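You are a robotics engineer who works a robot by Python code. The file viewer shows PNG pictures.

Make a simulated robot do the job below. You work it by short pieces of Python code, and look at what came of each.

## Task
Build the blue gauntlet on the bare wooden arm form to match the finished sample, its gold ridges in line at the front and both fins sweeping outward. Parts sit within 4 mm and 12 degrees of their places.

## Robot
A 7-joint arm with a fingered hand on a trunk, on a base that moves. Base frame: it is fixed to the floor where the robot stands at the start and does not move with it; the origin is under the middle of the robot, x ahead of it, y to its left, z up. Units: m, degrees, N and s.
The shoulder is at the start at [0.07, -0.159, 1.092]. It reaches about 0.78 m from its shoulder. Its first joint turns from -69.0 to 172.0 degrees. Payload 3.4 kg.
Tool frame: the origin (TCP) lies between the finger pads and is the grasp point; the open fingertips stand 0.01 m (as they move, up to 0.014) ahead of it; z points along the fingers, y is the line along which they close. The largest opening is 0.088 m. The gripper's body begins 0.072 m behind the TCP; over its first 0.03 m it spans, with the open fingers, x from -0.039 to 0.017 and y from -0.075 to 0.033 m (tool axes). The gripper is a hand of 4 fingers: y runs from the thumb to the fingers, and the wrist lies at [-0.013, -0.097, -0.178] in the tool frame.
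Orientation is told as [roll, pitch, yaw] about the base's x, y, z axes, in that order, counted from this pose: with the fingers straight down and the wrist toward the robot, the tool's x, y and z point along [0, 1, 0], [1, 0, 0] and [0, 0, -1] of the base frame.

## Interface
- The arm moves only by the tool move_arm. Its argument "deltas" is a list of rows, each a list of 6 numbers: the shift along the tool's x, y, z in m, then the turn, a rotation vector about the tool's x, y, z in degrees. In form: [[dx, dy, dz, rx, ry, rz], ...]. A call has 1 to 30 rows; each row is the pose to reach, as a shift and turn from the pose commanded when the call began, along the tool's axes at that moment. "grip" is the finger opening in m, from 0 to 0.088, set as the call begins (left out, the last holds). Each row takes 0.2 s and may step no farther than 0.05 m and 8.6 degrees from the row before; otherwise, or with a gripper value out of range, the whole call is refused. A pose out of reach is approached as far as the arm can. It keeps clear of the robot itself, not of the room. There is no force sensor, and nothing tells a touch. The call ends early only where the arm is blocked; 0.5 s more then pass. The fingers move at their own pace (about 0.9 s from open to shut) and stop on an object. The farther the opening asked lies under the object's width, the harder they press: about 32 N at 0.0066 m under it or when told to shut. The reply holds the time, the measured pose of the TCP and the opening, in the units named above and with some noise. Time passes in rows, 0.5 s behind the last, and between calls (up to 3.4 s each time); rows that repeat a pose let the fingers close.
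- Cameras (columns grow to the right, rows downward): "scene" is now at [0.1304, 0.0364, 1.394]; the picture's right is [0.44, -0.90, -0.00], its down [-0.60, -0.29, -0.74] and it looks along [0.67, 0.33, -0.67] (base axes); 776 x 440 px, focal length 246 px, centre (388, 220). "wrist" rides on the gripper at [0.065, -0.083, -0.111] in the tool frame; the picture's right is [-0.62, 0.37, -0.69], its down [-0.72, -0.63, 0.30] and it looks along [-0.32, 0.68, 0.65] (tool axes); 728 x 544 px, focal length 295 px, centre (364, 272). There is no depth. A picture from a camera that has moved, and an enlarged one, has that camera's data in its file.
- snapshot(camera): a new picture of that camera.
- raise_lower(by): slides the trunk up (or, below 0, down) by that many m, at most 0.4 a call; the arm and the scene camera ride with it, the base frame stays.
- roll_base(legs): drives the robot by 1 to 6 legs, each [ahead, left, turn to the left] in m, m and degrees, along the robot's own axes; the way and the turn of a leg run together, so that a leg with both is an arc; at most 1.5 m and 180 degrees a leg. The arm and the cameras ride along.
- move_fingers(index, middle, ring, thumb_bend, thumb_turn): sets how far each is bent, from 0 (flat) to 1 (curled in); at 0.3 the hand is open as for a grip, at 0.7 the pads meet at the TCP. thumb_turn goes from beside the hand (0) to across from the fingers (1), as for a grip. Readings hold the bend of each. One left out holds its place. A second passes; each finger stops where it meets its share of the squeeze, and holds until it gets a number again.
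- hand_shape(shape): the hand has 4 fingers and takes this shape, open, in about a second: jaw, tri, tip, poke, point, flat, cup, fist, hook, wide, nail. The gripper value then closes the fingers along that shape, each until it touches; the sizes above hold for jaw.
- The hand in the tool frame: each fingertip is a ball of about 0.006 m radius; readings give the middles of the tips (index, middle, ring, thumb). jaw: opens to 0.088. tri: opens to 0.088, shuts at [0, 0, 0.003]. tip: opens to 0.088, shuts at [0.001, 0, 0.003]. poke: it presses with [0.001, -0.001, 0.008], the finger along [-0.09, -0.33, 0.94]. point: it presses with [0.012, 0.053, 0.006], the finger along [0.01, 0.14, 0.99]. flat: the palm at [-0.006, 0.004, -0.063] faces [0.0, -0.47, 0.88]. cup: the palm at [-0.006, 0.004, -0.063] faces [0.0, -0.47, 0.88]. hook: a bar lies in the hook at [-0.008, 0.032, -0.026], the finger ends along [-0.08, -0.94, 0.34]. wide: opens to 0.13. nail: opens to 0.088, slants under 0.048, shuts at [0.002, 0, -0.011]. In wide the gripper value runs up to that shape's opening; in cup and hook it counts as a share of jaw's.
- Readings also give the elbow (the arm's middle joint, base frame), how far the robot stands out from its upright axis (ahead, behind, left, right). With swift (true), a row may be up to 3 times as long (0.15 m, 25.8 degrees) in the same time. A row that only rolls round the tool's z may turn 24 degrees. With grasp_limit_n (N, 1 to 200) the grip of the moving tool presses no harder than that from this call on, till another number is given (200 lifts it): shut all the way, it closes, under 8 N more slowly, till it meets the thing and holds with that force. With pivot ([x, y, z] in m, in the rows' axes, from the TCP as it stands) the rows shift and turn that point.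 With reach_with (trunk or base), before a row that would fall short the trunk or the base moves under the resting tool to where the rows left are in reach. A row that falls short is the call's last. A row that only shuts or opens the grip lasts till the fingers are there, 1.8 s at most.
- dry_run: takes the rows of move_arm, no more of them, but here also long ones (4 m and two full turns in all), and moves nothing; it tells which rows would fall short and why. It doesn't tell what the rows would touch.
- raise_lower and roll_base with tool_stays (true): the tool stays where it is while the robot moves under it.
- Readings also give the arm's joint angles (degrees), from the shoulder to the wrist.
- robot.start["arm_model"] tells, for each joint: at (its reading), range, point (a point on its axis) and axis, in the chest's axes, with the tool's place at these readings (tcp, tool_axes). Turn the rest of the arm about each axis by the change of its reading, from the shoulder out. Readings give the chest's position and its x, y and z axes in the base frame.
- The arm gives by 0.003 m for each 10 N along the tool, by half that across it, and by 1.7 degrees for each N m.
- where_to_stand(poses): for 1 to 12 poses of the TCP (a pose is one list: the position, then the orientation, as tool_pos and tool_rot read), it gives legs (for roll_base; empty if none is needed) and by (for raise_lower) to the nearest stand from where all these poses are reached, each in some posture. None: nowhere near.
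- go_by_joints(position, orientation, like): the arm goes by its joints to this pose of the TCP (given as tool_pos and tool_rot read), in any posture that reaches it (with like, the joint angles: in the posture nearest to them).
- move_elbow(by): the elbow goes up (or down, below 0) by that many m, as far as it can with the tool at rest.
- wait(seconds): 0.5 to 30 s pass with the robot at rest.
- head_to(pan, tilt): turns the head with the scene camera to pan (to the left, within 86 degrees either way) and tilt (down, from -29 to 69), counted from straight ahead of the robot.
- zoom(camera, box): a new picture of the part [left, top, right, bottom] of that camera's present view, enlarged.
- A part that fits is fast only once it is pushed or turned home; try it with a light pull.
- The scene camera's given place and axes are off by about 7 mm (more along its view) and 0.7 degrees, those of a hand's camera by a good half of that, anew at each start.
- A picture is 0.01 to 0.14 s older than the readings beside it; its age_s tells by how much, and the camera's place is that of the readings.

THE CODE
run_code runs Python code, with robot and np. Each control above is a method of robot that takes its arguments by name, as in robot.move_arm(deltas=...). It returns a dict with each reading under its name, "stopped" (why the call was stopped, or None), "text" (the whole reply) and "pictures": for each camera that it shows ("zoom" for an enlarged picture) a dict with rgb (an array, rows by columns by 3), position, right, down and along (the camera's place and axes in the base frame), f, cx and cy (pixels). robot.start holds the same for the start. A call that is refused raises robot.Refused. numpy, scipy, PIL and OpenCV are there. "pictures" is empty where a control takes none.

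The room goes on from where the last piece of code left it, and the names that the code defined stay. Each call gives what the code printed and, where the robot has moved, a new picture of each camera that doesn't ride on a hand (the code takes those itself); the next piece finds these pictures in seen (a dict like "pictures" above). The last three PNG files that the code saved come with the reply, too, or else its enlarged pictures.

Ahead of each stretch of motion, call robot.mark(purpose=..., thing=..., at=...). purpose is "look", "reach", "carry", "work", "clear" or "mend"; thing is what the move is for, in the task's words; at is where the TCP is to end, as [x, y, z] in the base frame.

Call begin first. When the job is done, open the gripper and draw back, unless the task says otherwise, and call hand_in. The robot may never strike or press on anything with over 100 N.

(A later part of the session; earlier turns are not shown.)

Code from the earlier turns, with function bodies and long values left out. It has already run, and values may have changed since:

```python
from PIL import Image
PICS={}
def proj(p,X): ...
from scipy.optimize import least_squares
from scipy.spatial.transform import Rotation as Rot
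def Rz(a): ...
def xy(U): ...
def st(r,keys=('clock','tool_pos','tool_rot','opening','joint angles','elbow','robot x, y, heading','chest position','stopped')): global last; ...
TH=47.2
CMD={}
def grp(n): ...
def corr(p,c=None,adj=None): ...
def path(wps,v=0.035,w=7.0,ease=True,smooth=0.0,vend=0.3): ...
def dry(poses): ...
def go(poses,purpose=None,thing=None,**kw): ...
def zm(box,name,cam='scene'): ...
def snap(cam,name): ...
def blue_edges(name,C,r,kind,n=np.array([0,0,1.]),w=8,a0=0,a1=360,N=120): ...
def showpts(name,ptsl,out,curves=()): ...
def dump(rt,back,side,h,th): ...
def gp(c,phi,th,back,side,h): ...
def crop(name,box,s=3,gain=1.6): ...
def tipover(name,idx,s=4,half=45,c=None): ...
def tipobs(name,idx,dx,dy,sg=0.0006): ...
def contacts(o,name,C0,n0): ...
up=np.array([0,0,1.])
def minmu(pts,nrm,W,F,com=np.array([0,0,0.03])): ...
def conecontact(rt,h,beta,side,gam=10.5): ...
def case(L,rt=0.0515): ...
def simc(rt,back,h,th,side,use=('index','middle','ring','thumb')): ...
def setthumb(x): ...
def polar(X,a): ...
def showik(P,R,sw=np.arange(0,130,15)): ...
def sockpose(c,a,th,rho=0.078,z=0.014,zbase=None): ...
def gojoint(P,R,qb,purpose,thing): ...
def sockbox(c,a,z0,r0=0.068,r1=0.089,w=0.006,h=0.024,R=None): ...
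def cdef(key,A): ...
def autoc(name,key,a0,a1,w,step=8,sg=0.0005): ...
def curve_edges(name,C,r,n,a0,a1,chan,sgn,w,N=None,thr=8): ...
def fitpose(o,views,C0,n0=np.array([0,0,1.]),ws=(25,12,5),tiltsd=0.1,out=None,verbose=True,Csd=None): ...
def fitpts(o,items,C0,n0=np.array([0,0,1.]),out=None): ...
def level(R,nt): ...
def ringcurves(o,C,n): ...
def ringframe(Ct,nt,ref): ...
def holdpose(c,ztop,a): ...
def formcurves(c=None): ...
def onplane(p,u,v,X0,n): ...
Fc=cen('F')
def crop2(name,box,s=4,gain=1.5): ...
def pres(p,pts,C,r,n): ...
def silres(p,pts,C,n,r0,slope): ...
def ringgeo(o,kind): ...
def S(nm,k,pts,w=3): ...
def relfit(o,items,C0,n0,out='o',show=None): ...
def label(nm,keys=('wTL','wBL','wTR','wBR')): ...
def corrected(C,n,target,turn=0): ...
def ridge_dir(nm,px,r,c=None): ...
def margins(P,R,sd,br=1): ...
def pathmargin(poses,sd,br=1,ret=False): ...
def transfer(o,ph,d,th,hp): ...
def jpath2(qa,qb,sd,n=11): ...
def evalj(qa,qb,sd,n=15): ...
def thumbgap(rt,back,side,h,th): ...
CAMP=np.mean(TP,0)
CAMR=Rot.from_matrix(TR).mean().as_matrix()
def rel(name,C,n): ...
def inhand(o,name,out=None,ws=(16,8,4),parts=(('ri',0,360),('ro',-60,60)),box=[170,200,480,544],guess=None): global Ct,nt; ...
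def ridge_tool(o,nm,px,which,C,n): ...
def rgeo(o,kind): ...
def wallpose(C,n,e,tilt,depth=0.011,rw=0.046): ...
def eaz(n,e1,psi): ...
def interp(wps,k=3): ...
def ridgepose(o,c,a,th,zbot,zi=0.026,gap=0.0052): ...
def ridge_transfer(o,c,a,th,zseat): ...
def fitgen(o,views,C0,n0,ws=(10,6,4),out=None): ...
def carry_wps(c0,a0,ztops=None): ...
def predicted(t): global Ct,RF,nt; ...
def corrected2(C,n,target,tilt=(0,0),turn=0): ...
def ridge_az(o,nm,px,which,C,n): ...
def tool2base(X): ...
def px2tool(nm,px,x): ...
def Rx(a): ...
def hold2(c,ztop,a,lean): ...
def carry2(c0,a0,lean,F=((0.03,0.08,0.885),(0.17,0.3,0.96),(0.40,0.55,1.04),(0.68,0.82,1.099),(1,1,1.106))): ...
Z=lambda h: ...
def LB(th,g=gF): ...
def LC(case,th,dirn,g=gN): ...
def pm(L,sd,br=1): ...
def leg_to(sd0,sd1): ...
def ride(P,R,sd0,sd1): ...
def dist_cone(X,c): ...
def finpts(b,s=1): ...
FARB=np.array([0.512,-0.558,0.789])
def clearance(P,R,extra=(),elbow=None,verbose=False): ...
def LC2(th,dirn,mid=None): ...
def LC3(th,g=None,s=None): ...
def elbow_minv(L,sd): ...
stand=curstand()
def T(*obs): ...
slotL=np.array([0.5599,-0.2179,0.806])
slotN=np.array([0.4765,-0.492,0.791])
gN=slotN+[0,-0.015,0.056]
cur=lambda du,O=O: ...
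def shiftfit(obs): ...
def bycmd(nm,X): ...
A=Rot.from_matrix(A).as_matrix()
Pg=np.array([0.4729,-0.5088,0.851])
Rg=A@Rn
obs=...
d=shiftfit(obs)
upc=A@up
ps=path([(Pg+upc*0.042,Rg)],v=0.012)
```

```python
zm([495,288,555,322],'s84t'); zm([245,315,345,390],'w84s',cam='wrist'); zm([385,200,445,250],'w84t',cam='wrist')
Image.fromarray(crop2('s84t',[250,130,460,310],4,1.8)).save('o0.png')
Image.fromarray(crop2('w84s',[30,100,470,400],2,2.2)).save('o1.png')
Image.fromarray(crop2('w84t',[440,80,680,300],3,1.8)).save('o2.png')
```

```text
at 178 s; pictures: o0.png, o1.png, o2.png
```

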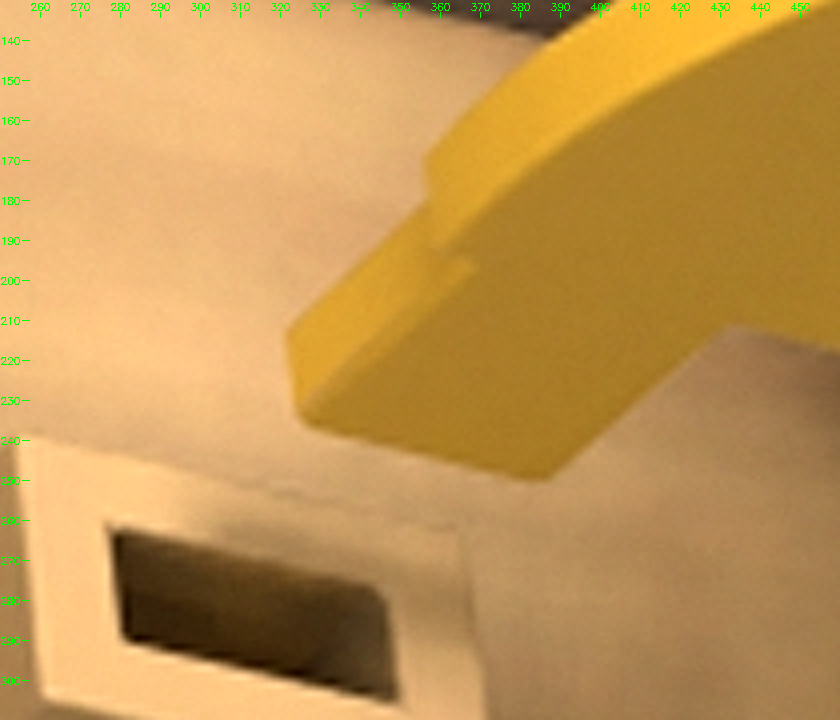

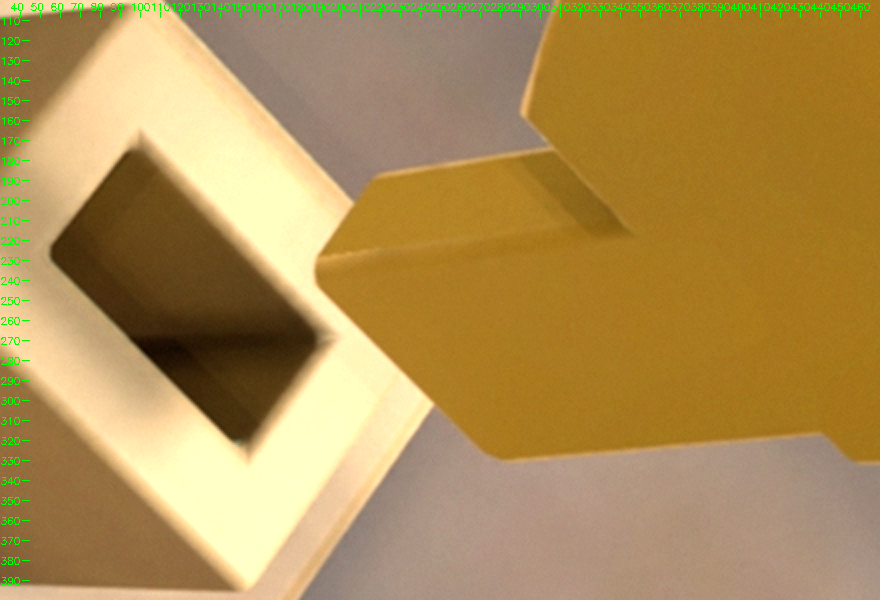

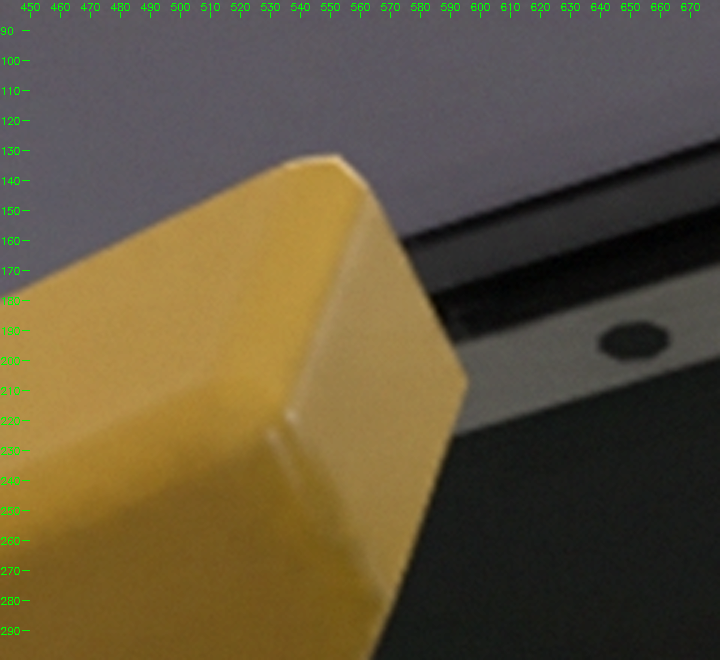

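```python
FD=dict(w=0.0068,T=0.0028,L=0.020,s1=0.009,s2=0.014,a1=0.0585,h1=0.108,a2=0.055,h2=0.111,sa=0.0077,st=0.0036)
def finkp(k,D):
    n,s=k[:-1],(1 if k[-1]=='+' else -1)
    a,h={'bo':(D['w'],-D['L']),'bi':(-D['w'],-D['L']),'to':(D['w'],0),'ti':(-D['w'],0),'so':(D['s2'],0),'si':(-D['s1'],0),'po':(D['a1'],D['h1']),'pi':(D['a2'],D['h2'])}[n]
    return np.array([a,s*D['T'],h])
def slotkp(k,D): return np.array([D['sa']*(1 if k[1]=='o' else -1),D['st']*(1 if k[2]=='+' else -1),0])
def kpfit(obs,fin0,slot0,free=(),finsd=(0.01,5),slotsd=(0.002,1.0),camsd=(0.0015,0.15),verbose=True):
    """obs: (picture,key,pixel); keys 'So+' ... are slot corners. fin0, slot0: (P,R) in the table frame"""
    names=list(dict.fromkeys(o[0] for o in obs)); gs=list(dict.fromkeys(grp(n_) for n_ in names)); gi={n_:gs.index(grp(n_)) for n_ in names}; nf=len(free)
    def unpack(x):
        D=dict(FD); D.update({k:FD[k]+x[12+i] for i,k in enumerate(free)})
        return (fin0[0]+x[:3],Rot.from_rotvec(x[3:6]).as_matrix()@fin0[1]),(slot0[0]+x[6:9],Rot.from_rotvec(x[9:12]).as_matrix()@slot0[1]),D,{n_:corr(n_,adj=x[12+nf+6*gi[n_]:18+nf+6*gi[n_]]) for n_ in names}
    def err(x):
        F,S_,D,P=unpack(x); E=[]
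        for n_,k,q in obs:
            X=xy(S_[0]+S_[1]@slotkp(k,D) if k[0]=='S' else F[0]+F[1]@finkp(k,D)); p=P[n_]
            E.append((proj(p,X).ravel()-(np.array(q)-0.4))*np.linalg.norm(X-p['position'])/p['f'])
        return np.array(E)
    sd=np.r_[[finsd[0]]*3,[np.radians(finsd[1])]*3,[slotsd[0]]*3,np.radians([0.4,0.4,slotsd[1]]),[0.003]*nf,([camsd[0]]*3+[np.radians(camsd[1])]*3)*len(gs)]
    s=least_squares(lambda x:np.r_[err(x).ravel()/0.00025,x/sd],np.zeros(len(sd)),x_scale=0.001,loss='soft_l1'); F,S_,D,P=unpack(s.x); cov=np.linalg.inv(s.jac.T@s.jac)
    def relb(x):
        F,S_,D,_=unpack(x); return S_[1].T@(F[0]+F[1]@[0,0,-D['L']]-S_[0])
    J=np.array([(relb(s.x+np.eye(len(sd))[i]*1e-6)-relb(s.x))/1e-6 for i in range(len(sd))]).T
    if verbose:
        print('tang end in slot frame (a,t,h) mm',(relb(s.x)*1000).round(1),'sd',(np.sqrt(np.diag(J@cov@J.T))*1000).round(1),'tilt about a,t,h',np.degrees(Rot.from_matrix(S_[1].T@F[1]).as_rotvec()).round(1),'sd',np.degrees(np.sqrt(np.diag(cov)[3:6])).round(1))
        print('slot',S_[0].round(4),np.degrees(s.x[9:12]).round(1),'err mm',np.linalg.norm(err(s.x),axis=1).__mul__(1000).round(1))
        if free: print({k:round(D[k],4) for k in free})
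    return F,S_,D,P
def toTool(nm,p,F):
    """pose F (table frame) in the tool frame, by the fitted wrist camera p"""
    q=corr(nm,adj=np.zeros(6)); raw=PICS[nm]; Rc=lambda c:np.stack([c['right'],c['down'],c['along']],1)
    Xc=Rc(p).T@(xy(F[0])-p['position']); Rr=Rc(p).T@Rz(TH)@F[1]
    X=q['position']+Rc(q)@Xc; Rb=Rc(q)@Rr
    return CAMP+CAMR@Rc(raw).T@(X-raw['position']),CAMR@Rc(raw).T@Rb
RH=Rz(-90)
obs=[('w84s','So+',(55,226)),('w84s','So-',(100,170)),('w84s','Si-',(196,269)),('w84s','Si+',(154,328)),
('w84s','bo+',(185,236)),('w84s','bo-',(218,187)),('w84s','bi+',(277,331)),('w84s','ti+',(442,316)),('w84s','si+',(457,332)),('w84s','to+',(347,219)),('w84s','so+',(290,157)),
('w84t','po-',(553,126)),('w84t','pi-',(596,207)),('w84t','po+',(528,214)),('w84t','pi+',(568,288)),
('s84t','Si+',(277,260)),('s84t','Si-',(280.5,290)),('s84t','So-',(350,306)),('s84t','So+',(346.5,276)),
('s84t','bi+',(321,213)),('s84t','bi-',(324,236)),('s84t','bo-',(386,250.5)),('s84t','to-',(433,211)),('s84t','ti-',(369,196)),('s84t','si-',(359,193)),('s84t','si+',(355.5,170))]
F,S_,D,P=kpfit(obs,(slotN+[0,0,0.042],RH),(slotN,RH),free=tuple(FD),finsd=(0.005,1.5))
print(toTool('w84s',P['w84s'],F))
```

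```text
tang end in slot frame (a,t,h) mm [ 0.7  2.3 21.9] sd [0.2 0.2 0.2] tilt about a,t,h [2.3 1.8 0.5] sd [0.4 0.4 0.5]
slot [ 0.4755 -0.4909  0.7918] [-0.  -0.  -0.3] err mm [0.2 0.1 0.  0.  0.2 0.1 0.1 0.1 0.  0.2 0.  0.1 0.2 0.1 0.2 0.1 0.1 0.1
 0.1 0.2 0.1 0.1 0.3 0.2 0.1 0.1]
{'w': np.float64(0.0066), 'T': np.float64(0.0027), 'L': np.float64(0.0224), 's1': np.float64(0.0087), 's2': np.float64(0.0141), 'a1': np.float64(0.0538), 'h1': np.float64(0.1118), 'a2': np.float64(0.051), 'h2': np.float64(0.1118), 'sa': np.float64(0.0075), 'st': np.float64(0.0036)}
(array([-0.00594392, -0.00349221,  0.05666145]), array([[ 9.89810973e-01, -5.62335829e-03, -1.42507941e-01],
       [ 5.66680829e-04, -9.99056698e-01,  4.38220989e-02],
       [-1.42634397e-01, -4.34702308e-02, -9.88788161e-01]]))
at 178 s; pictures: none, as the robot has not moved
```

```python
FD.update({k:float(v) for k,v in D.items()}); FT=toTool('w84s',P['w84s'],F); FT=(FT[0],Rot.from_matrix(FT[1]).as_matrix())
def finhold(Pf,Rf):
    R=Rf@FT[1].T; return np.array(Pf)-R@FT[0],R
RL=Rz(90)
hover=finhold(slotL+[0,0,FD['L']+0.016],RL); print(hover[0],hover[1].round(2))
R0_=CMD['R']
mid=[((0.470,-0.507,0.915),20),((0.463,-0.503,0.925),60),((0.450,-0.48,0.93),105),((0.434,-0.39,0.925),143),((0.436,-0.28,0.922),163),((0.49,-0.19,0.917),177)]
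dR=Rot.from_matrix(hover[1]@(Rz(180)@R0_).T).as_rotvec(); print(np.degrees(dR))
wps=[(np.array(m),Rot.from_rotvec(dR*a/180).as_matrix()@Rz(a)@R0_) for m,a in mid]+[(hover[0]+[-0.012,0.006,0.008],hover[1]),hover]
ps=path(wps,v=0.036,w=8.2,smooth=1); dry(ps[:30]); print(len(ps))
FO=np.array([[a,0,h] for a,h in ((-0.007,-0.022),(0.007,-0.022),(-0.009,0),(0.014,0),(-0.008,0.025),(0.03,0.025),(0.005,0.06),(0.045,0.06),(0.054,0.11))])
for P_,R_ in ps[::2]+[ps[-1]]:
    X=(P_+R_@FT[0])+(R_@FT[1]@FO.T).T
    print(P_.round(3),clearance(P_,R_,[finpts(FARB)]),'fin-gaunt',round(min(dist_cone(x,Fc) for x in X),3),'fin-fin',np.linalg.norm(X[:,None]-finpts(FARB)[None],axis=2).min().round(3),'low',X[:,2].min().round(3))
print(elbow_minv(ps,stand))
```

```text
[ 0.56095981 -0.20393336  0.89968721] [[ 0.01  1.    0.04]
 [ 0.99  0.   -0.14]
 [-0.14  0.04 -0.99]]
[ 1.74625796 -2.0628015   0.3706211 ]
28 rows: would fall short: row 27, 28 (row 27: the arm is stretched; short by 0.016 m and 237.0 degrees; another posture of the arm reaches the last pose; with reach_with the robot looks for a place from which the rows are in reach)
fingertips at the last pose, as now bent (base frame): [[0.527, 0.283, 0.895], [0.538, 0.273, 0.897], [0.534, 0.26, 0.956], [0.524, 0.268, 0.896]]
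28
[ 0.473 -0.508  0.898] (np.float64(0.063), (0, 'x0')) fin-gaunt 0.145 fin-fin 0.055 low 0.821
[ 0.47  -0.507  0.914] (np.float64(0.058), (8, 'sample')) fin-gaunt 0.149 fin-fin 0.062 low 0.837
[ 0.468 -0.506  0.92 ] (np.float64(0.05), (8, 'sample')) fin-gaunt 0.154 fin-fin 0.066 low 0.843
[ 0.465 -0.504  0.923] (np.float64(0.066), (8, 'sample')) fin-gaunt 0.16 fin-fin 0.071 low 0.847
[ 0.461 -0.502  0.926] (np.float64(0.082), (7, 'gaunt')) fin-gaunt 0.164 fin-fin 0.079 low 0.849
[ 0.457 -0.495  0.928] (np.float64(0.068), (8, 'gaunt')) fin-gaunt 0.163 fin-fin 0.09 low 0.851
[ 0.452 -0.485  0.93 ] (np.float64(0.04), (8, 'gaunt')) fin-gaunt 0.149 fin-fin 0.101 low 0.853
[ 0.445 -0.466  0.929] (np.float64(0.038), (8, 'gaunt')) fin-gaunt 0.128 fin-fin 0.117 low 0.852
[ 0.437 -0.426  0.927] (np.float64(0.061), (8, 'gaunt')) fin-gaunt 0.095 fin-fin 0.15 low 0.849
[ 0.434 -0.37   0.924] (np.float64(0.072), (1, 'gaunt')) fin-gaunt 0.067 fin-fin 0.189 low 0.847
[ 0.435 -0.299  0.923] (np.float64(0.034), (1, 'gaunt')) fin-gaunt 0.06 fin-fin 0.248 low 0.845
[ 0.45 -0.23  0.92] (np.float64(0.043), (1, 'gaunt')) fin-gaunt 0.065 fin-fin 0.306 low 0.843
[ 0.502 -0.191  0.916] (np.float64(0.044), (1, 'gaunt')) fin-gaunt 0.045 fin-fin 0.338 low 0.838
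[ 0.553 -0.2    0.906] (np.float64(0.025), (4, 'gaunt')) fin-gaunt 0.016 fin-fin 0.33 low 0.828
[ 0.561 -0.204  0.9  ] (np.float64(0.02), (4, 'gaunt')) fin-gaunt 0.011 fin-fin 0.326 low 0.822
-0.575
at 178 s; pictures: scene
```

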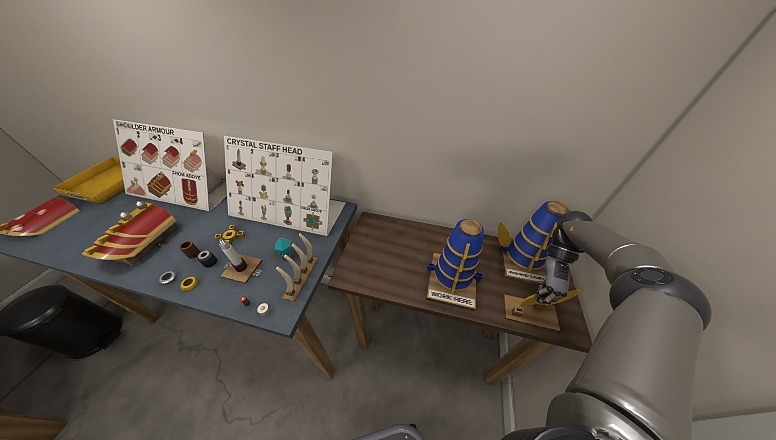

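```python
def rows(poses):
    out=[]; prev=np.zeros(3)
    for P,R in poses:
        rv=np.degrees(Rot.from_matrix(CMD['R'].T@R).as_rotvec()); a=np.linalg.norm(rv)
        if a>90:
            alt=rv*(a-360)/a
            if np.linalg.norm(alt-prev)<np.linalg.norm(rv-prev): rv=alt
        prev=rv; out.append([*map(float,CMD['R'].T@(P-CMD['P'])),*map(float,rv)])
    return out
rw=np.array(rows(ps)); print(np.linalg.norm(np.diff(rw[:,3:],axis=0),axis=1).round(1),np.linalg.norm(rw[-3:,3:],axis=1))
r=dry(ps)
```

```text
[6.5 8.1 8.1 8.1 8.1 8.1 8.1 8.1 8.1 8.1 8.1 8.1 8.1 8.1 8.1 8.1 8.1 7.8
 6.3 6.  5.7 4.  4.2 4.5 1.5 0.8 0. ] [179.56536022 180.37058674 180.37058674]
28 rows: every row is in reach
fingertips at the last pose, as now bent (base frame): [[0.527, 0.283, 0.895], [0.538, 0.273, 0.897], [0.534, 0.26, 0.956], [0.524, 0.268, 0.896]]
at 178 s; pictures: scene
```

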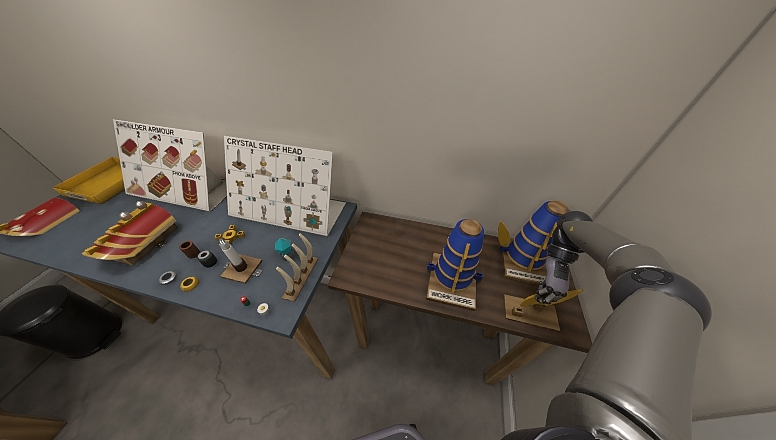

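```python
go(ps,'carry','left fin')
print(last['fingertips'],last['bend'])
zm([230,150,510,400],'w85z',cam='wrist'); zm([245,315,345,390],'w85s',cam='wrist'); zm([400,240,470,290],'s85t')
```

```text
clock: 184.3; opening: 0.0; joint angles: [101.7, 51.4, 49.3, 96.8, 46.9, 60.2, -87.1]; stopped: None
at [ 0.5603 -0.2033  0.8979] err mm [-0.6  0.6 -1.8] deg [ 0.1  -0.19  0.37] elbow [ 0.34 -0.41  1.23]
[[0.0077, 0.0055, 0.0031], [-0.007, 0.0041, 0.0035], [-0.0209, -0.0045, -0.0552], [0.0006, -0.007, 0.0016]] [0.7, 0.7, 1.0, 0.69, 1.0]
at 184 s; pictures: scene, w85z.png, w85s.png, s85t.png
```

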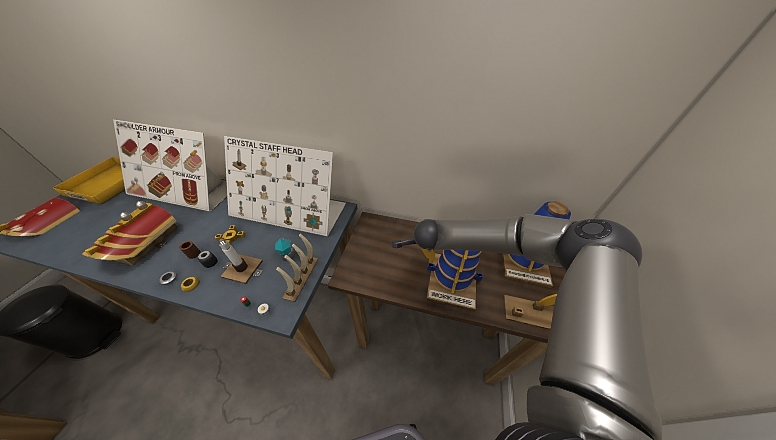

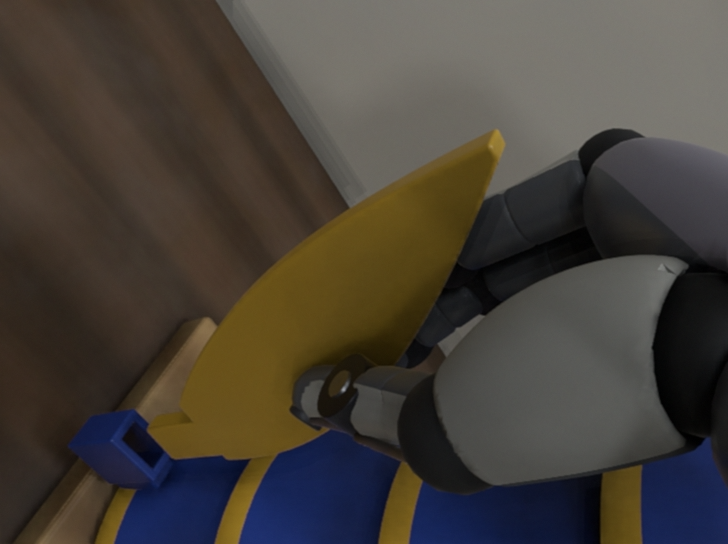

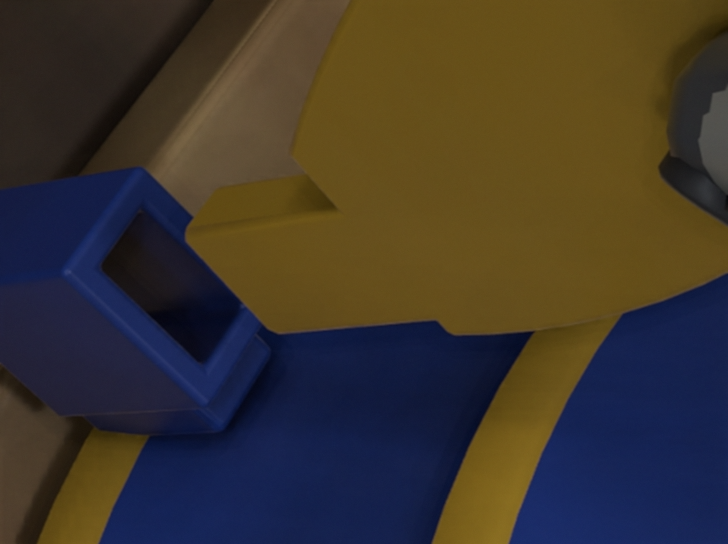

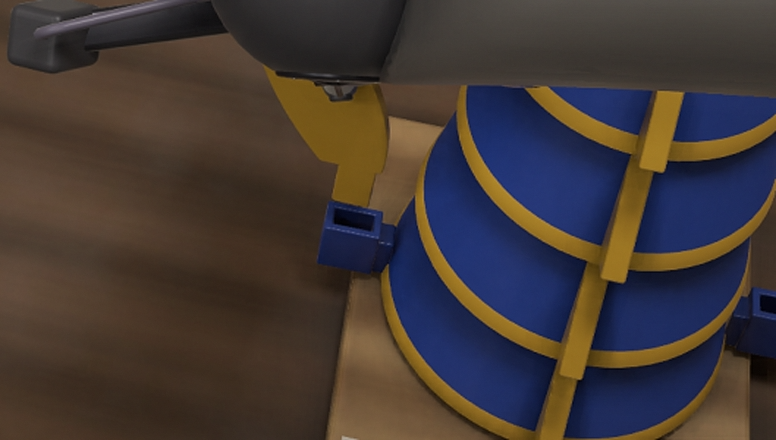

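```python
zm([385,200,445,250],'w85t',cam='wrist')
Image.fromarray(crop2('s85t',[305,140,405,250],7,1.9)).save('o0.png')
Image.fromarray(crop2('w85s',[60,130,480,420],2,2.3)).save('o1.png')
Image.fromarray(crop2('w85t',[420,50,660,290],3,1.5)).save('o2.png')
```

```text
at 184 s; pictures: o0.png, o1.png, o2.png
```

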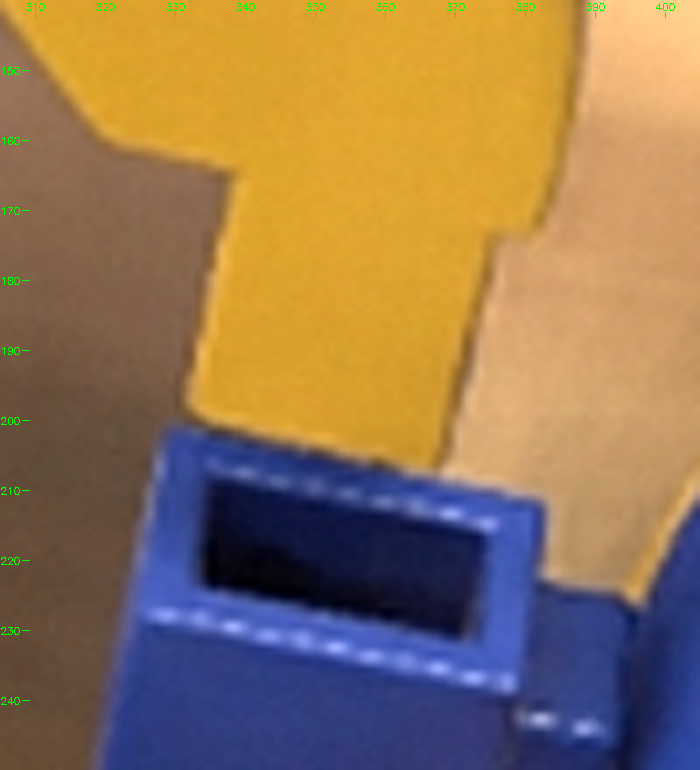

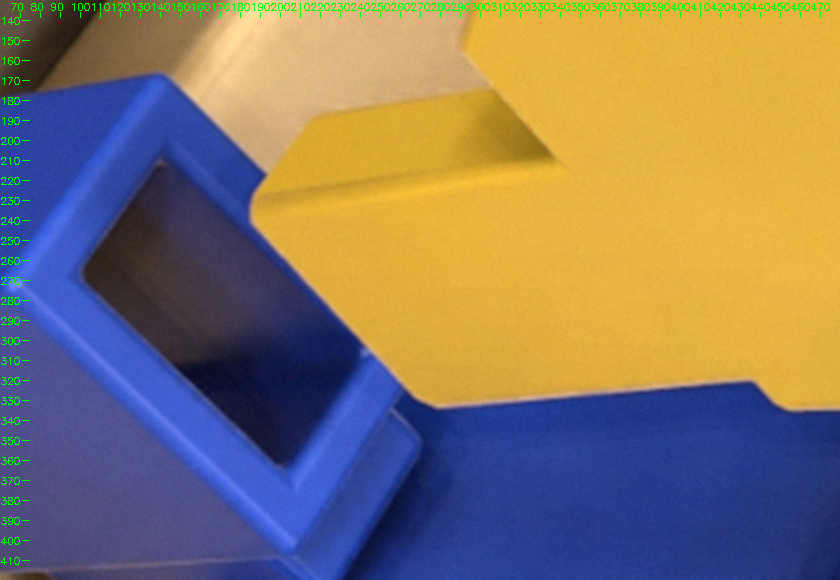

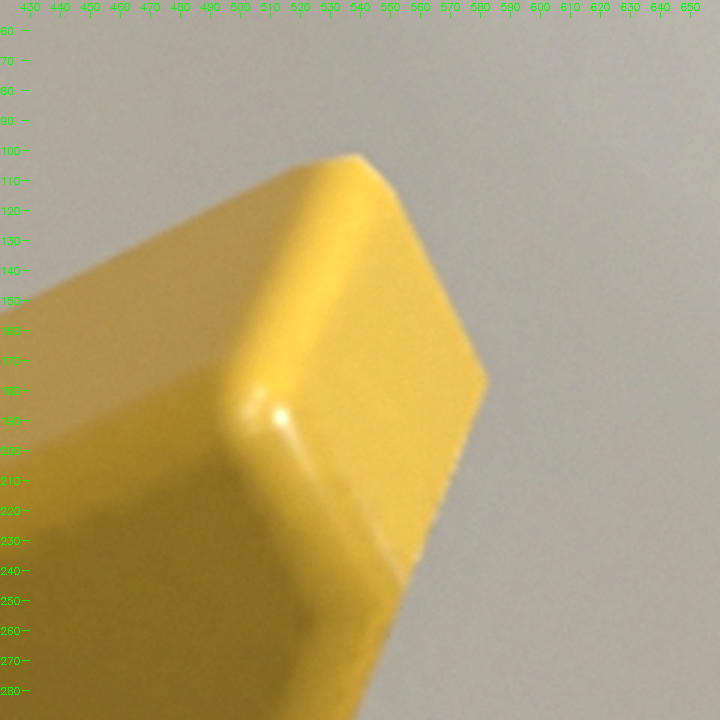

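```python
def finpose(): return CMD['P']+CMD['R']@FT[0],CMD['R']@FT[1]
obs=[('w85s','So+',(99,267)),('w85s','So-',(141,206)),('w85s','Si-',(243,306)),('w85s','Si+',(203,367)),
('w85s','bo+',(183,237)),('w85s','bo-',(216,187)),('w85s','bi+',(274,334)),('w85s','ti+',(437,320)),('w85s','si+',(451,335)),('w85s','to+',(343,213)),('w85s','so+',(289,153)),
('w85t','po-',(539.5,96)),('w85t','pi-',(582.5,177)),('w85t','po+',(514,184)),('w85t','pi+',(554,258)),
('s85t','So-',(334.5,207.5)),('s85t','Si-',(375.5,215.5)),('s85t','Si+',(373,232)),('s85t','So+',(333,224)),
('s85t','bo+',(331.5,199.5)),('s85t','bi+',(367,207.5)),('s85t','to+',(339,164.5)),('s85t','ti+',(375,173)),('s85t','so+',(320,160.5)),('s85t','si+',(381.5,174))]
RL=Rz(90-0.4)
F,S_,D,P=kpfit(obs,finpose(),(slotL,RL),finsd=(0.005,2))
print(toTool('w85s',P['w85s'],F)); print(FT)
```

```text
tang end in slot frame (a,t,h) mm [ 3.1  0.8 15. ] sd [0.2 0.3 0.5] tilt about a,t,h [-0.2  0.1 -1.7] sd [0.2 0.4 0.5]
slot [ 0.5597 -0.2178  0.8065] [-0.1 -0.   0.7] err mm [0.  0.2 0.1 0.  0.2 0.2 0.1 0.1 0.  0.2 0.1 0.2 0.1 0.2 0.1 0.4 0.4 0.1
 0.1 0.1 0.1 0.1 0.2 0.4 0.1]
(array([-0.00583788, -0.00367986,  0.05697412]), array([[ 0.98985981,  0.02633169, -0.13909227],
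       [ 0.03253995, -0.99848663,  0.04348849],
       [-0.13778046, -0.0474635 , -0.9892386 ]]))
(array([-0.00594392, -0.00349221,  0.05666145]), array([[ 9.89776494e-01, -5.65673290e-03, -1.42514889e-01],
       [ 6.00606910e-04, -9.99039028e-01,  4.38253405e-02],
       [-1.42625845e-01, -4.34628873e-02, -9.88821949e-01]]))
at 184 s; pictures: none, as the robot has not moved
```

```python
def fincorr(F,S_,h,da=0,dt=0,gain=1.0,yawfix=0.0):
    """commanded pose that brings the tang's end to height h over the slot, upright"""
    Rr=Rot.from_rotvec(Rot.from_matrix(S_[1]@Rz(yawfix)@F[1].T).as_rotvec()*gain).as_matrix(); e=F[0]+F[1]@[0,0,-FD['L']]; tgt=S_[0]+S_[1]@[da,dt,h]
    ec=CMD['P']+CMD['R']@(FT[0]+FT[1]@[0,0,-FD['L']])
    return ec+(tgt-e)+Rr@(CMD['P']-ec),Rr@CMD['R']
FT=toTool('w85s',P['w85s'],F); FT=(FT[0],Rot.from_matrix(FT[1]).as_matrix())
P1,R1=fincorr(F,S_,0.003,yawfix=-0.4); print(P1-CMD['P'])
ps=path([(P1+[0,0,0.004],R1),(P1,R1)],v=0.006,smooth=1)
go(ps,'carry','left fin')
zm([245,315,345,390],'w86s',cam='wrist'); zm([400,240,470,290],'s86t'); zm([385,200,445,250],'w86t',cam='wrist')
Image.fromarray(crop2('s86t',[305,150,405,260],7,1.9)).save('o0.png')
Image.fromarray(crop2('w86s',[80,110,500,400],2,2.3)).save('o1.png')
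Image.fromarray(crop2('w86t',[420,50,660,290],3,1.5)).save('o2.png')
```

```text
[ 0.000744   -0.00320587 -0.01194221]
clock: 185.5; opening: 0.0; joint angles: [100.3, 51.3, 48.6, 96.0, 45.2, 58.1, -86.5]; stopped: None
at [ 0.5617 -0.2049  0.8855] err mm [-0.   2.2 -2.2] deg [ 0.04 -0.15  0.17] elbow [ 0.35 -0.41  1.22]
at 185 s; pictures: scene, o0.png, o1.png, o2.png
```

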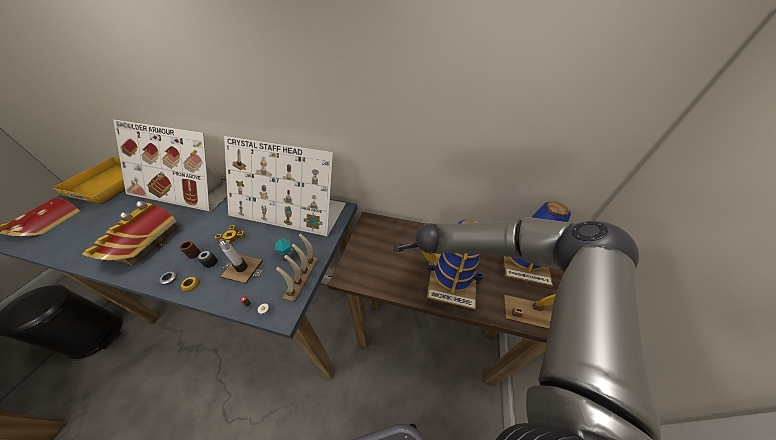

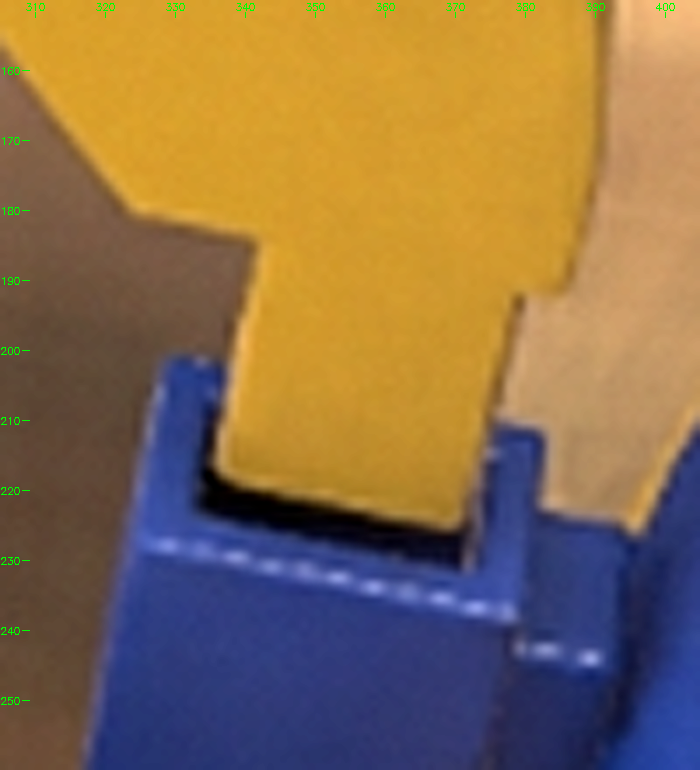

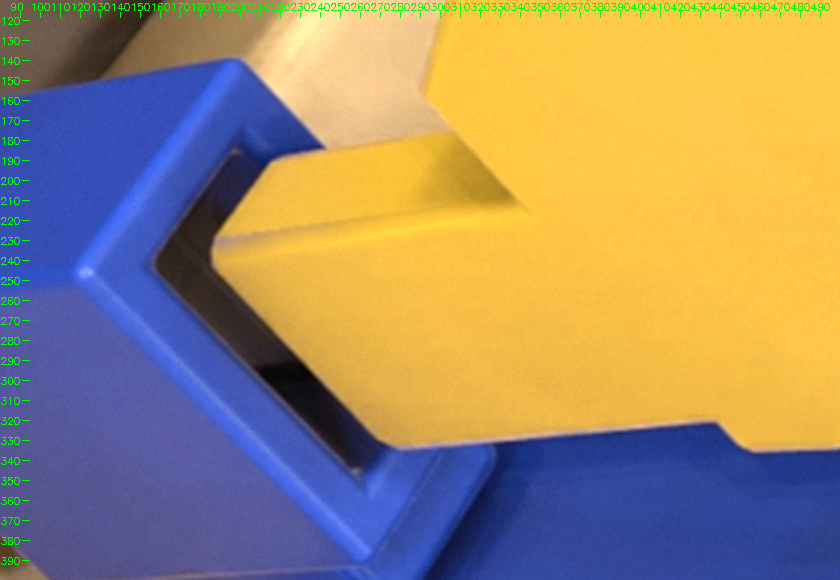

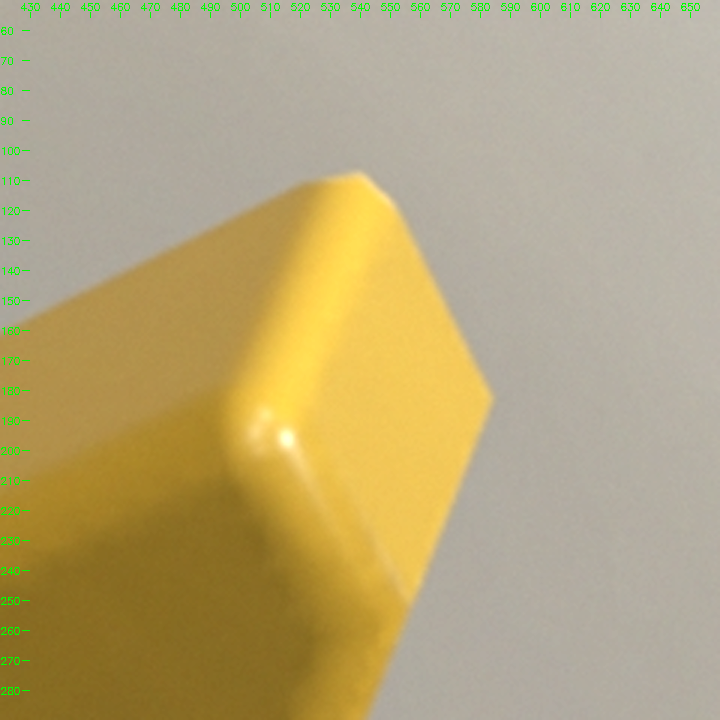

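```python
obs=[('w86s','So+',(155,242)),('w86s','So-',(198,180)),('w86s','Si+',(260,349)),
('w86s','bo+',(183,238)),('w86s','bo-',(216,188)),('w86s','bi+',(275,335)),('w86s','ti+',(438,321)),('w86s','si+',(452,336)),('w86s','to+',(344,215)),('w86s','so+',(290,155)),
('w86t','po-',(541,101.5)),('w86t','pi-',(584,182.5)),('w86t','po+',(515.5,190)),('w86t','pi+',(555.5,264)),
('s86t','So-',(334.5,207.5)),('s86t','Si-',(375.5,215.5)),('s86t','Si+',(373,232)),('s86t','So+',(333,224)),
('s86t','bo+',(335.5,218.5)),('s86t','bi+',(371,226.3)),('s86t','to+',(342,184)),('s86t','ti+',(378.5,191.5)),('s86t','so+',(323.5,180)),('s86t','si+',(385.5,192.5))]
F,S_,D,P=kpfit(obs,finpose(),(slotL,RL),finsd=(0.005,2))
```

```text
tang end in slot frame (a,t,h) mm [0.3 0.2 2.7] sd [0.2 0.3 0.5] tilt about a,t,h [ 0.1  0.1 -0.7] sd [0.2 0.4 0.5]
slot [ 0.5599 -0.2187  0.8059] [-0.1 -0.   0.9] err mm [0.  0.2 0.  0.1 0.2 0.1 0.1 0.  0.1 0.1 0.2 0.1 0.2 0.1 0.4 0.3 0.2 0.2
 0.1 0.2 0.5 0.3 0.2 0.3]
at 185 s; pictures: none, as the robot has not moved
```

```python
P1,R1=fincorr(F,S_,0.0027,yawfix=-0.4)
ps=path([(P1+[0,0,-0.003],R1),(P1+[0,0,-0.021],R1)],v=0.0045)
go(ps,'carry','left fin')
zm([245,315,345,390],'w87s',cam='wrist'); zm([400,240,470,290],'s87t'); zm([385,200,445,250],'w87t',cam='wrist')
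print(last['fingertips'])
```

```text
clock: 187.1; opening: 0.0; joint angles: [97.6, 50.0, 47.9, 93.7, 43.3, 55.7, -84.6]; stopped: None
at [ 0.5607 -0.2058  0.8664] err mm [-1.   1.7 -0.3] deg [ 0.05 -0.27  0.43] elbow [ 0.35 -0.41  1.21]
[[0.0077, 0.0055, 0.0031], [-0.007, 0.0041, 0.0035], [-0.0209, -0.0045, -0.0552], [0.0006, -0.007, 0.0016]]
at 187 s; pictures: scene, w87s.png, s87t.png, w87t.png
```

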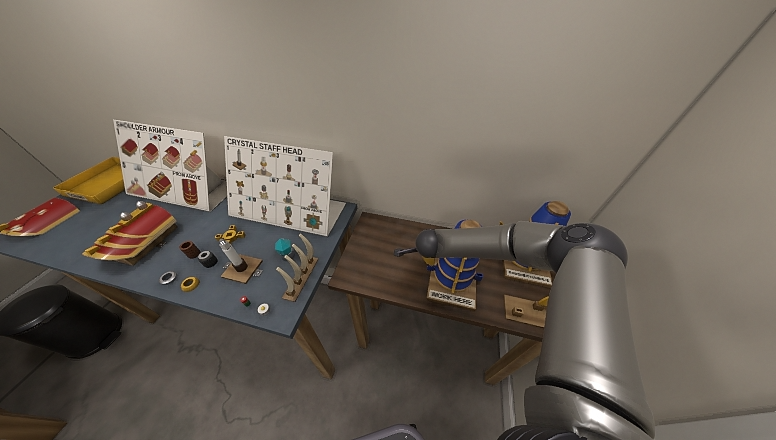

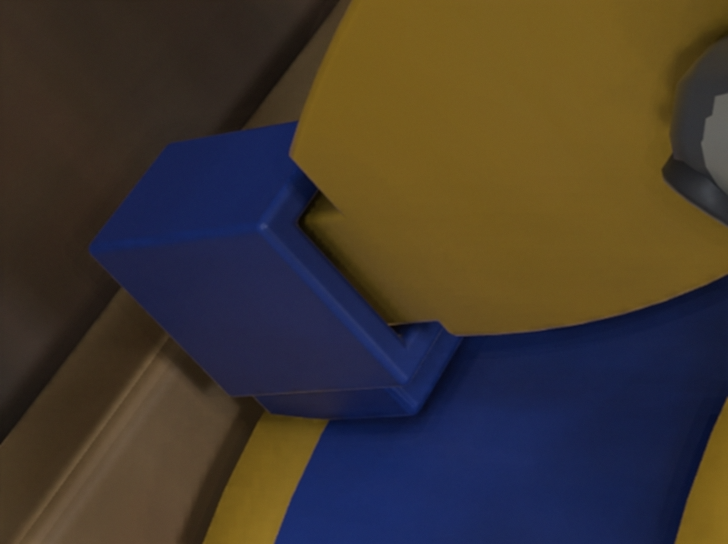

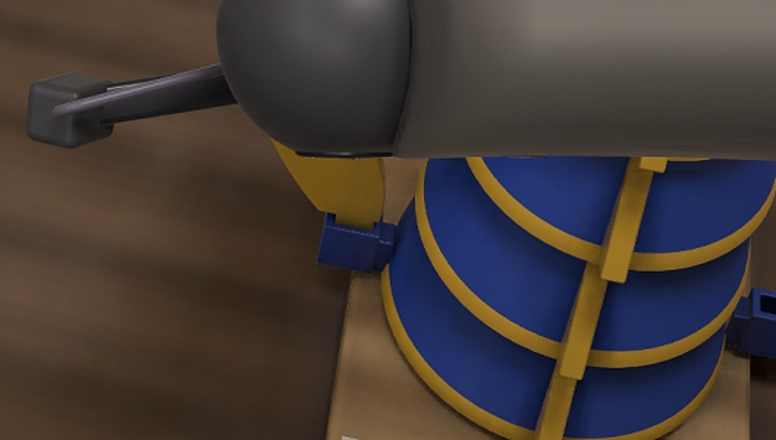

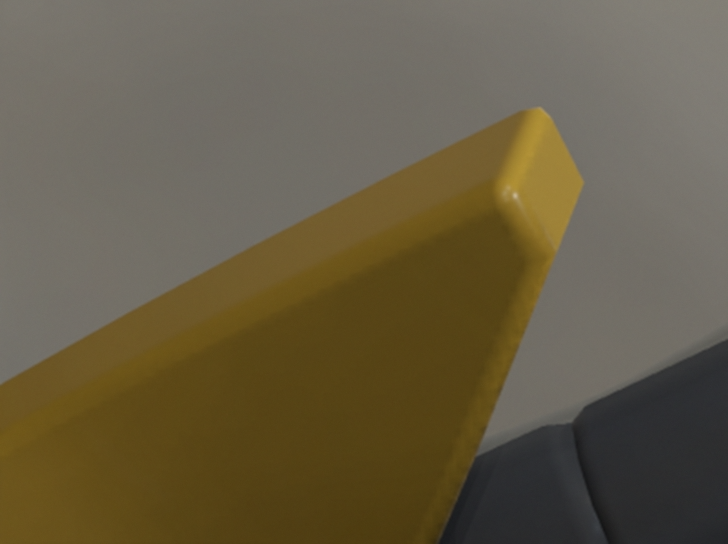

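```python
P1,R1=CMD['P'].copy(),CMD['R'].copy()
ps=path([(P1+[0,0,-0.006],R1)],v=0.003)
go(ps,'work','left fin')
zm([245,315,345,390],'w88s',cam='wrist'); zm([400,240,470,290],'s88t'); zm([385,200,445,250],'w88t',cam='wrist')
print(last['fingertips'])
```

```text
clock: 189.0; opening: 0.0; joint angles: [96.8, 49.4, 47.7, 93.0, 42.8, 55.2, -83.9]; stopped: None
at [ 0.5617 -0.2061  0.8589] err mm [-0.   1.4 -1.8] deg [-0.05 -0.28  0.42] elbow [ 0.35 -0.4   1.21]
[[0.0077, 0.0055, 0.0031], [-0.007, 0.0041, 0.0035], [-0.0209, -0.0045, -0.0552], [0.0006, -0.007, 0.0016]]
at 189 s; pictures: scene, w88s.png, s88t.png, w88t.png
```

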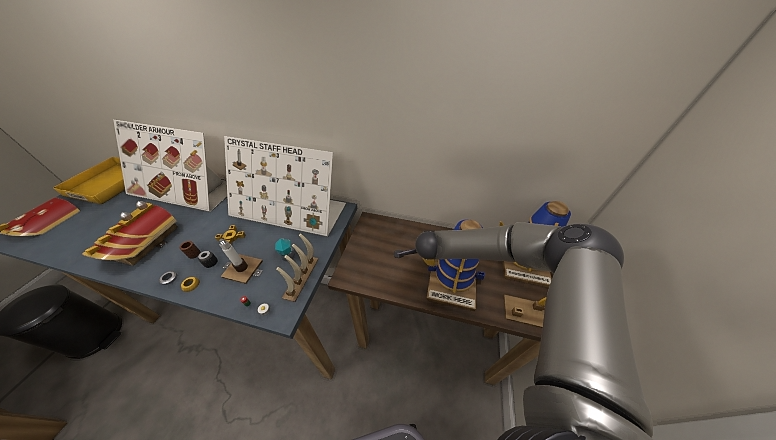

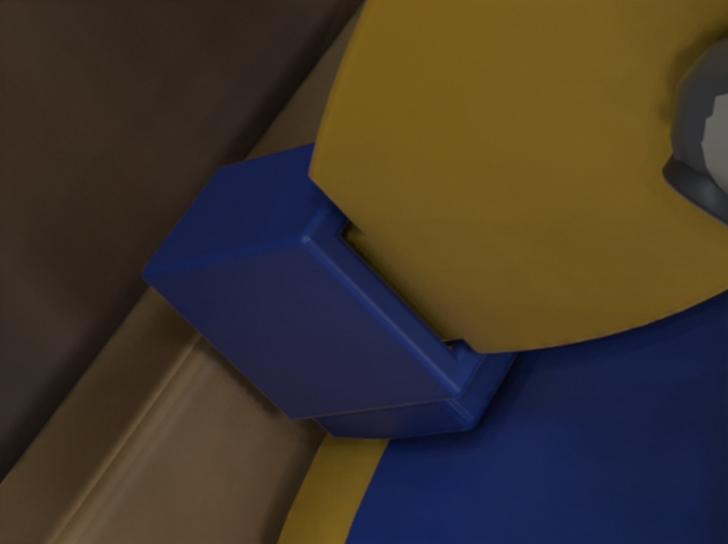

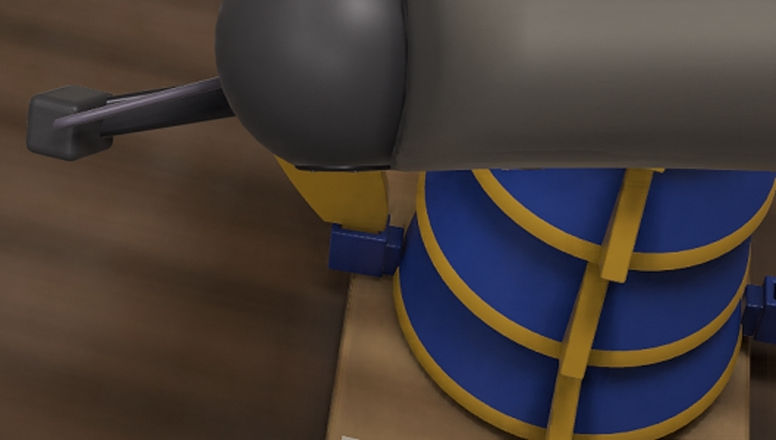

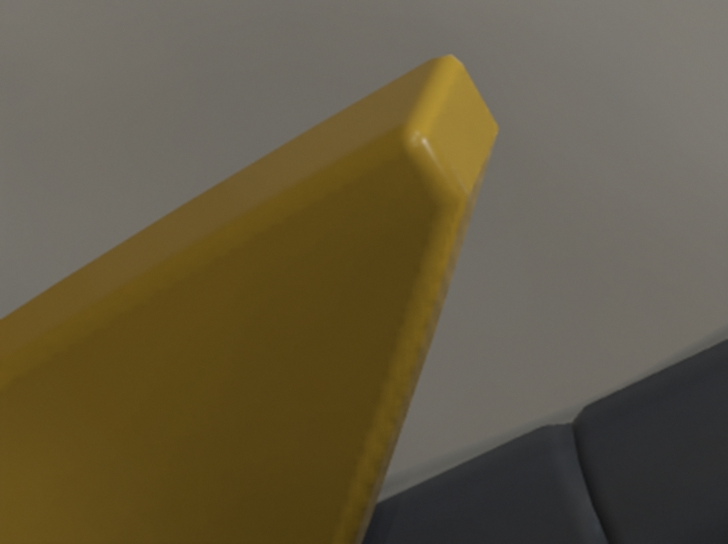

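```python
a=crop2('s69z',[535,295,625,385],6,2.0); b=crop2('s88t',[315,195,405,285],6,2.0); Image.fromarray(np.hstack([a,b])).save('o0.png')
a=crop2('a_fins',[35,15,115,95],6,2.2); b=crop2('s80g',[370,135,450,215],6,2.2); Image.fromarray(np.hstack([a,b])).save('o1.png')
print([k for k in PICS if k.startswith('a_')]); Image.fromarray(PICS['a_sambot']['rgb']).save('o2.png')
```

```text
['a_sample', 'a_fins', 'a_form', 'a_legs', 'a_r0', 'a_r3', 'a_r12', 'a_formtop', 'a_formbot', 'a_sambot']
at 189 s; pictures: o0.png, o1.png, o2.png
```

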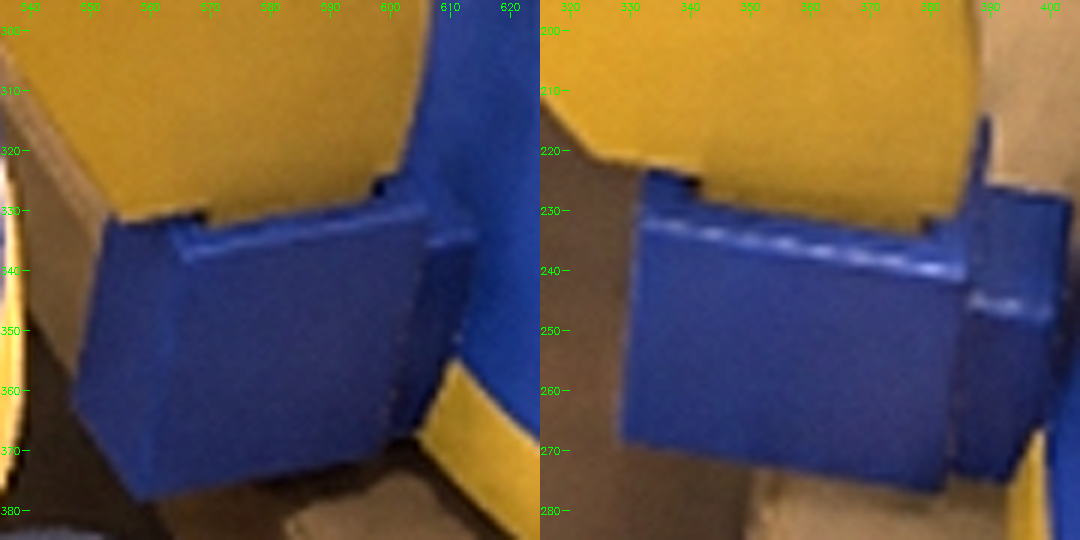

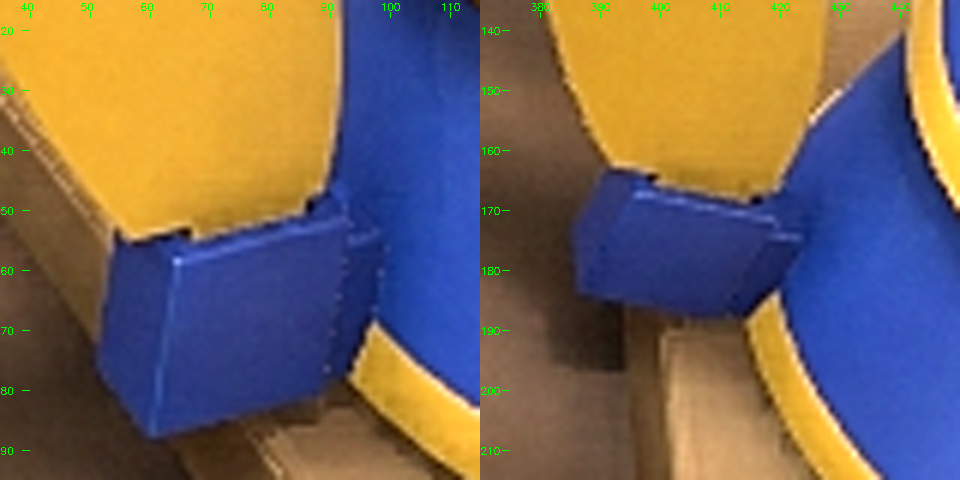

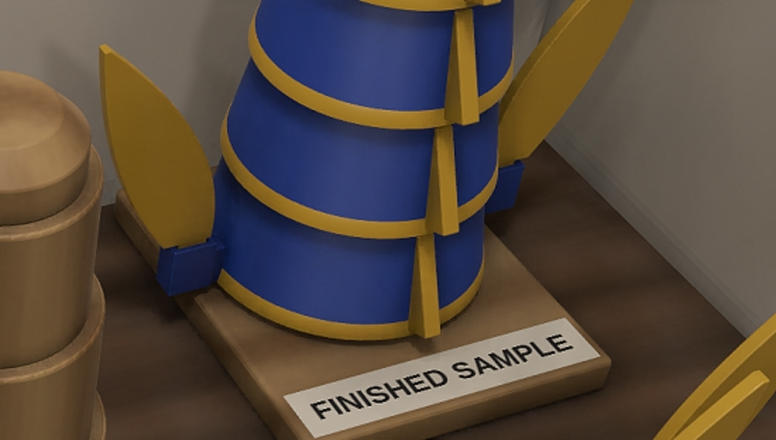

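```python
P2,R2=CMD['P'].copy(),CMD['R'].copy()
ps=path([(P2+[0,0.003,0.0048],R2)],v=0.003)
go(ps,'work','left fin')
zm([245,315,345,390],'w89s',cam='wrist'); zm([400,240,470,290],'s89t')
```

```text
clock: 189.8; opening: 0.0; joint angles: [97.2, 49.2, 47.8, 93.3, 43.3, 55.6, -84.1]; stopped: None
at [ 0.561  -0.2036  0.8633] err mm [-0.7  0.9 -2.2] deg [-0.05 -0.28  0.42] elbow [ 0.35 -0.41  1.21]
at 190 s; pictures: scene, w89s.png, s89t.png
```

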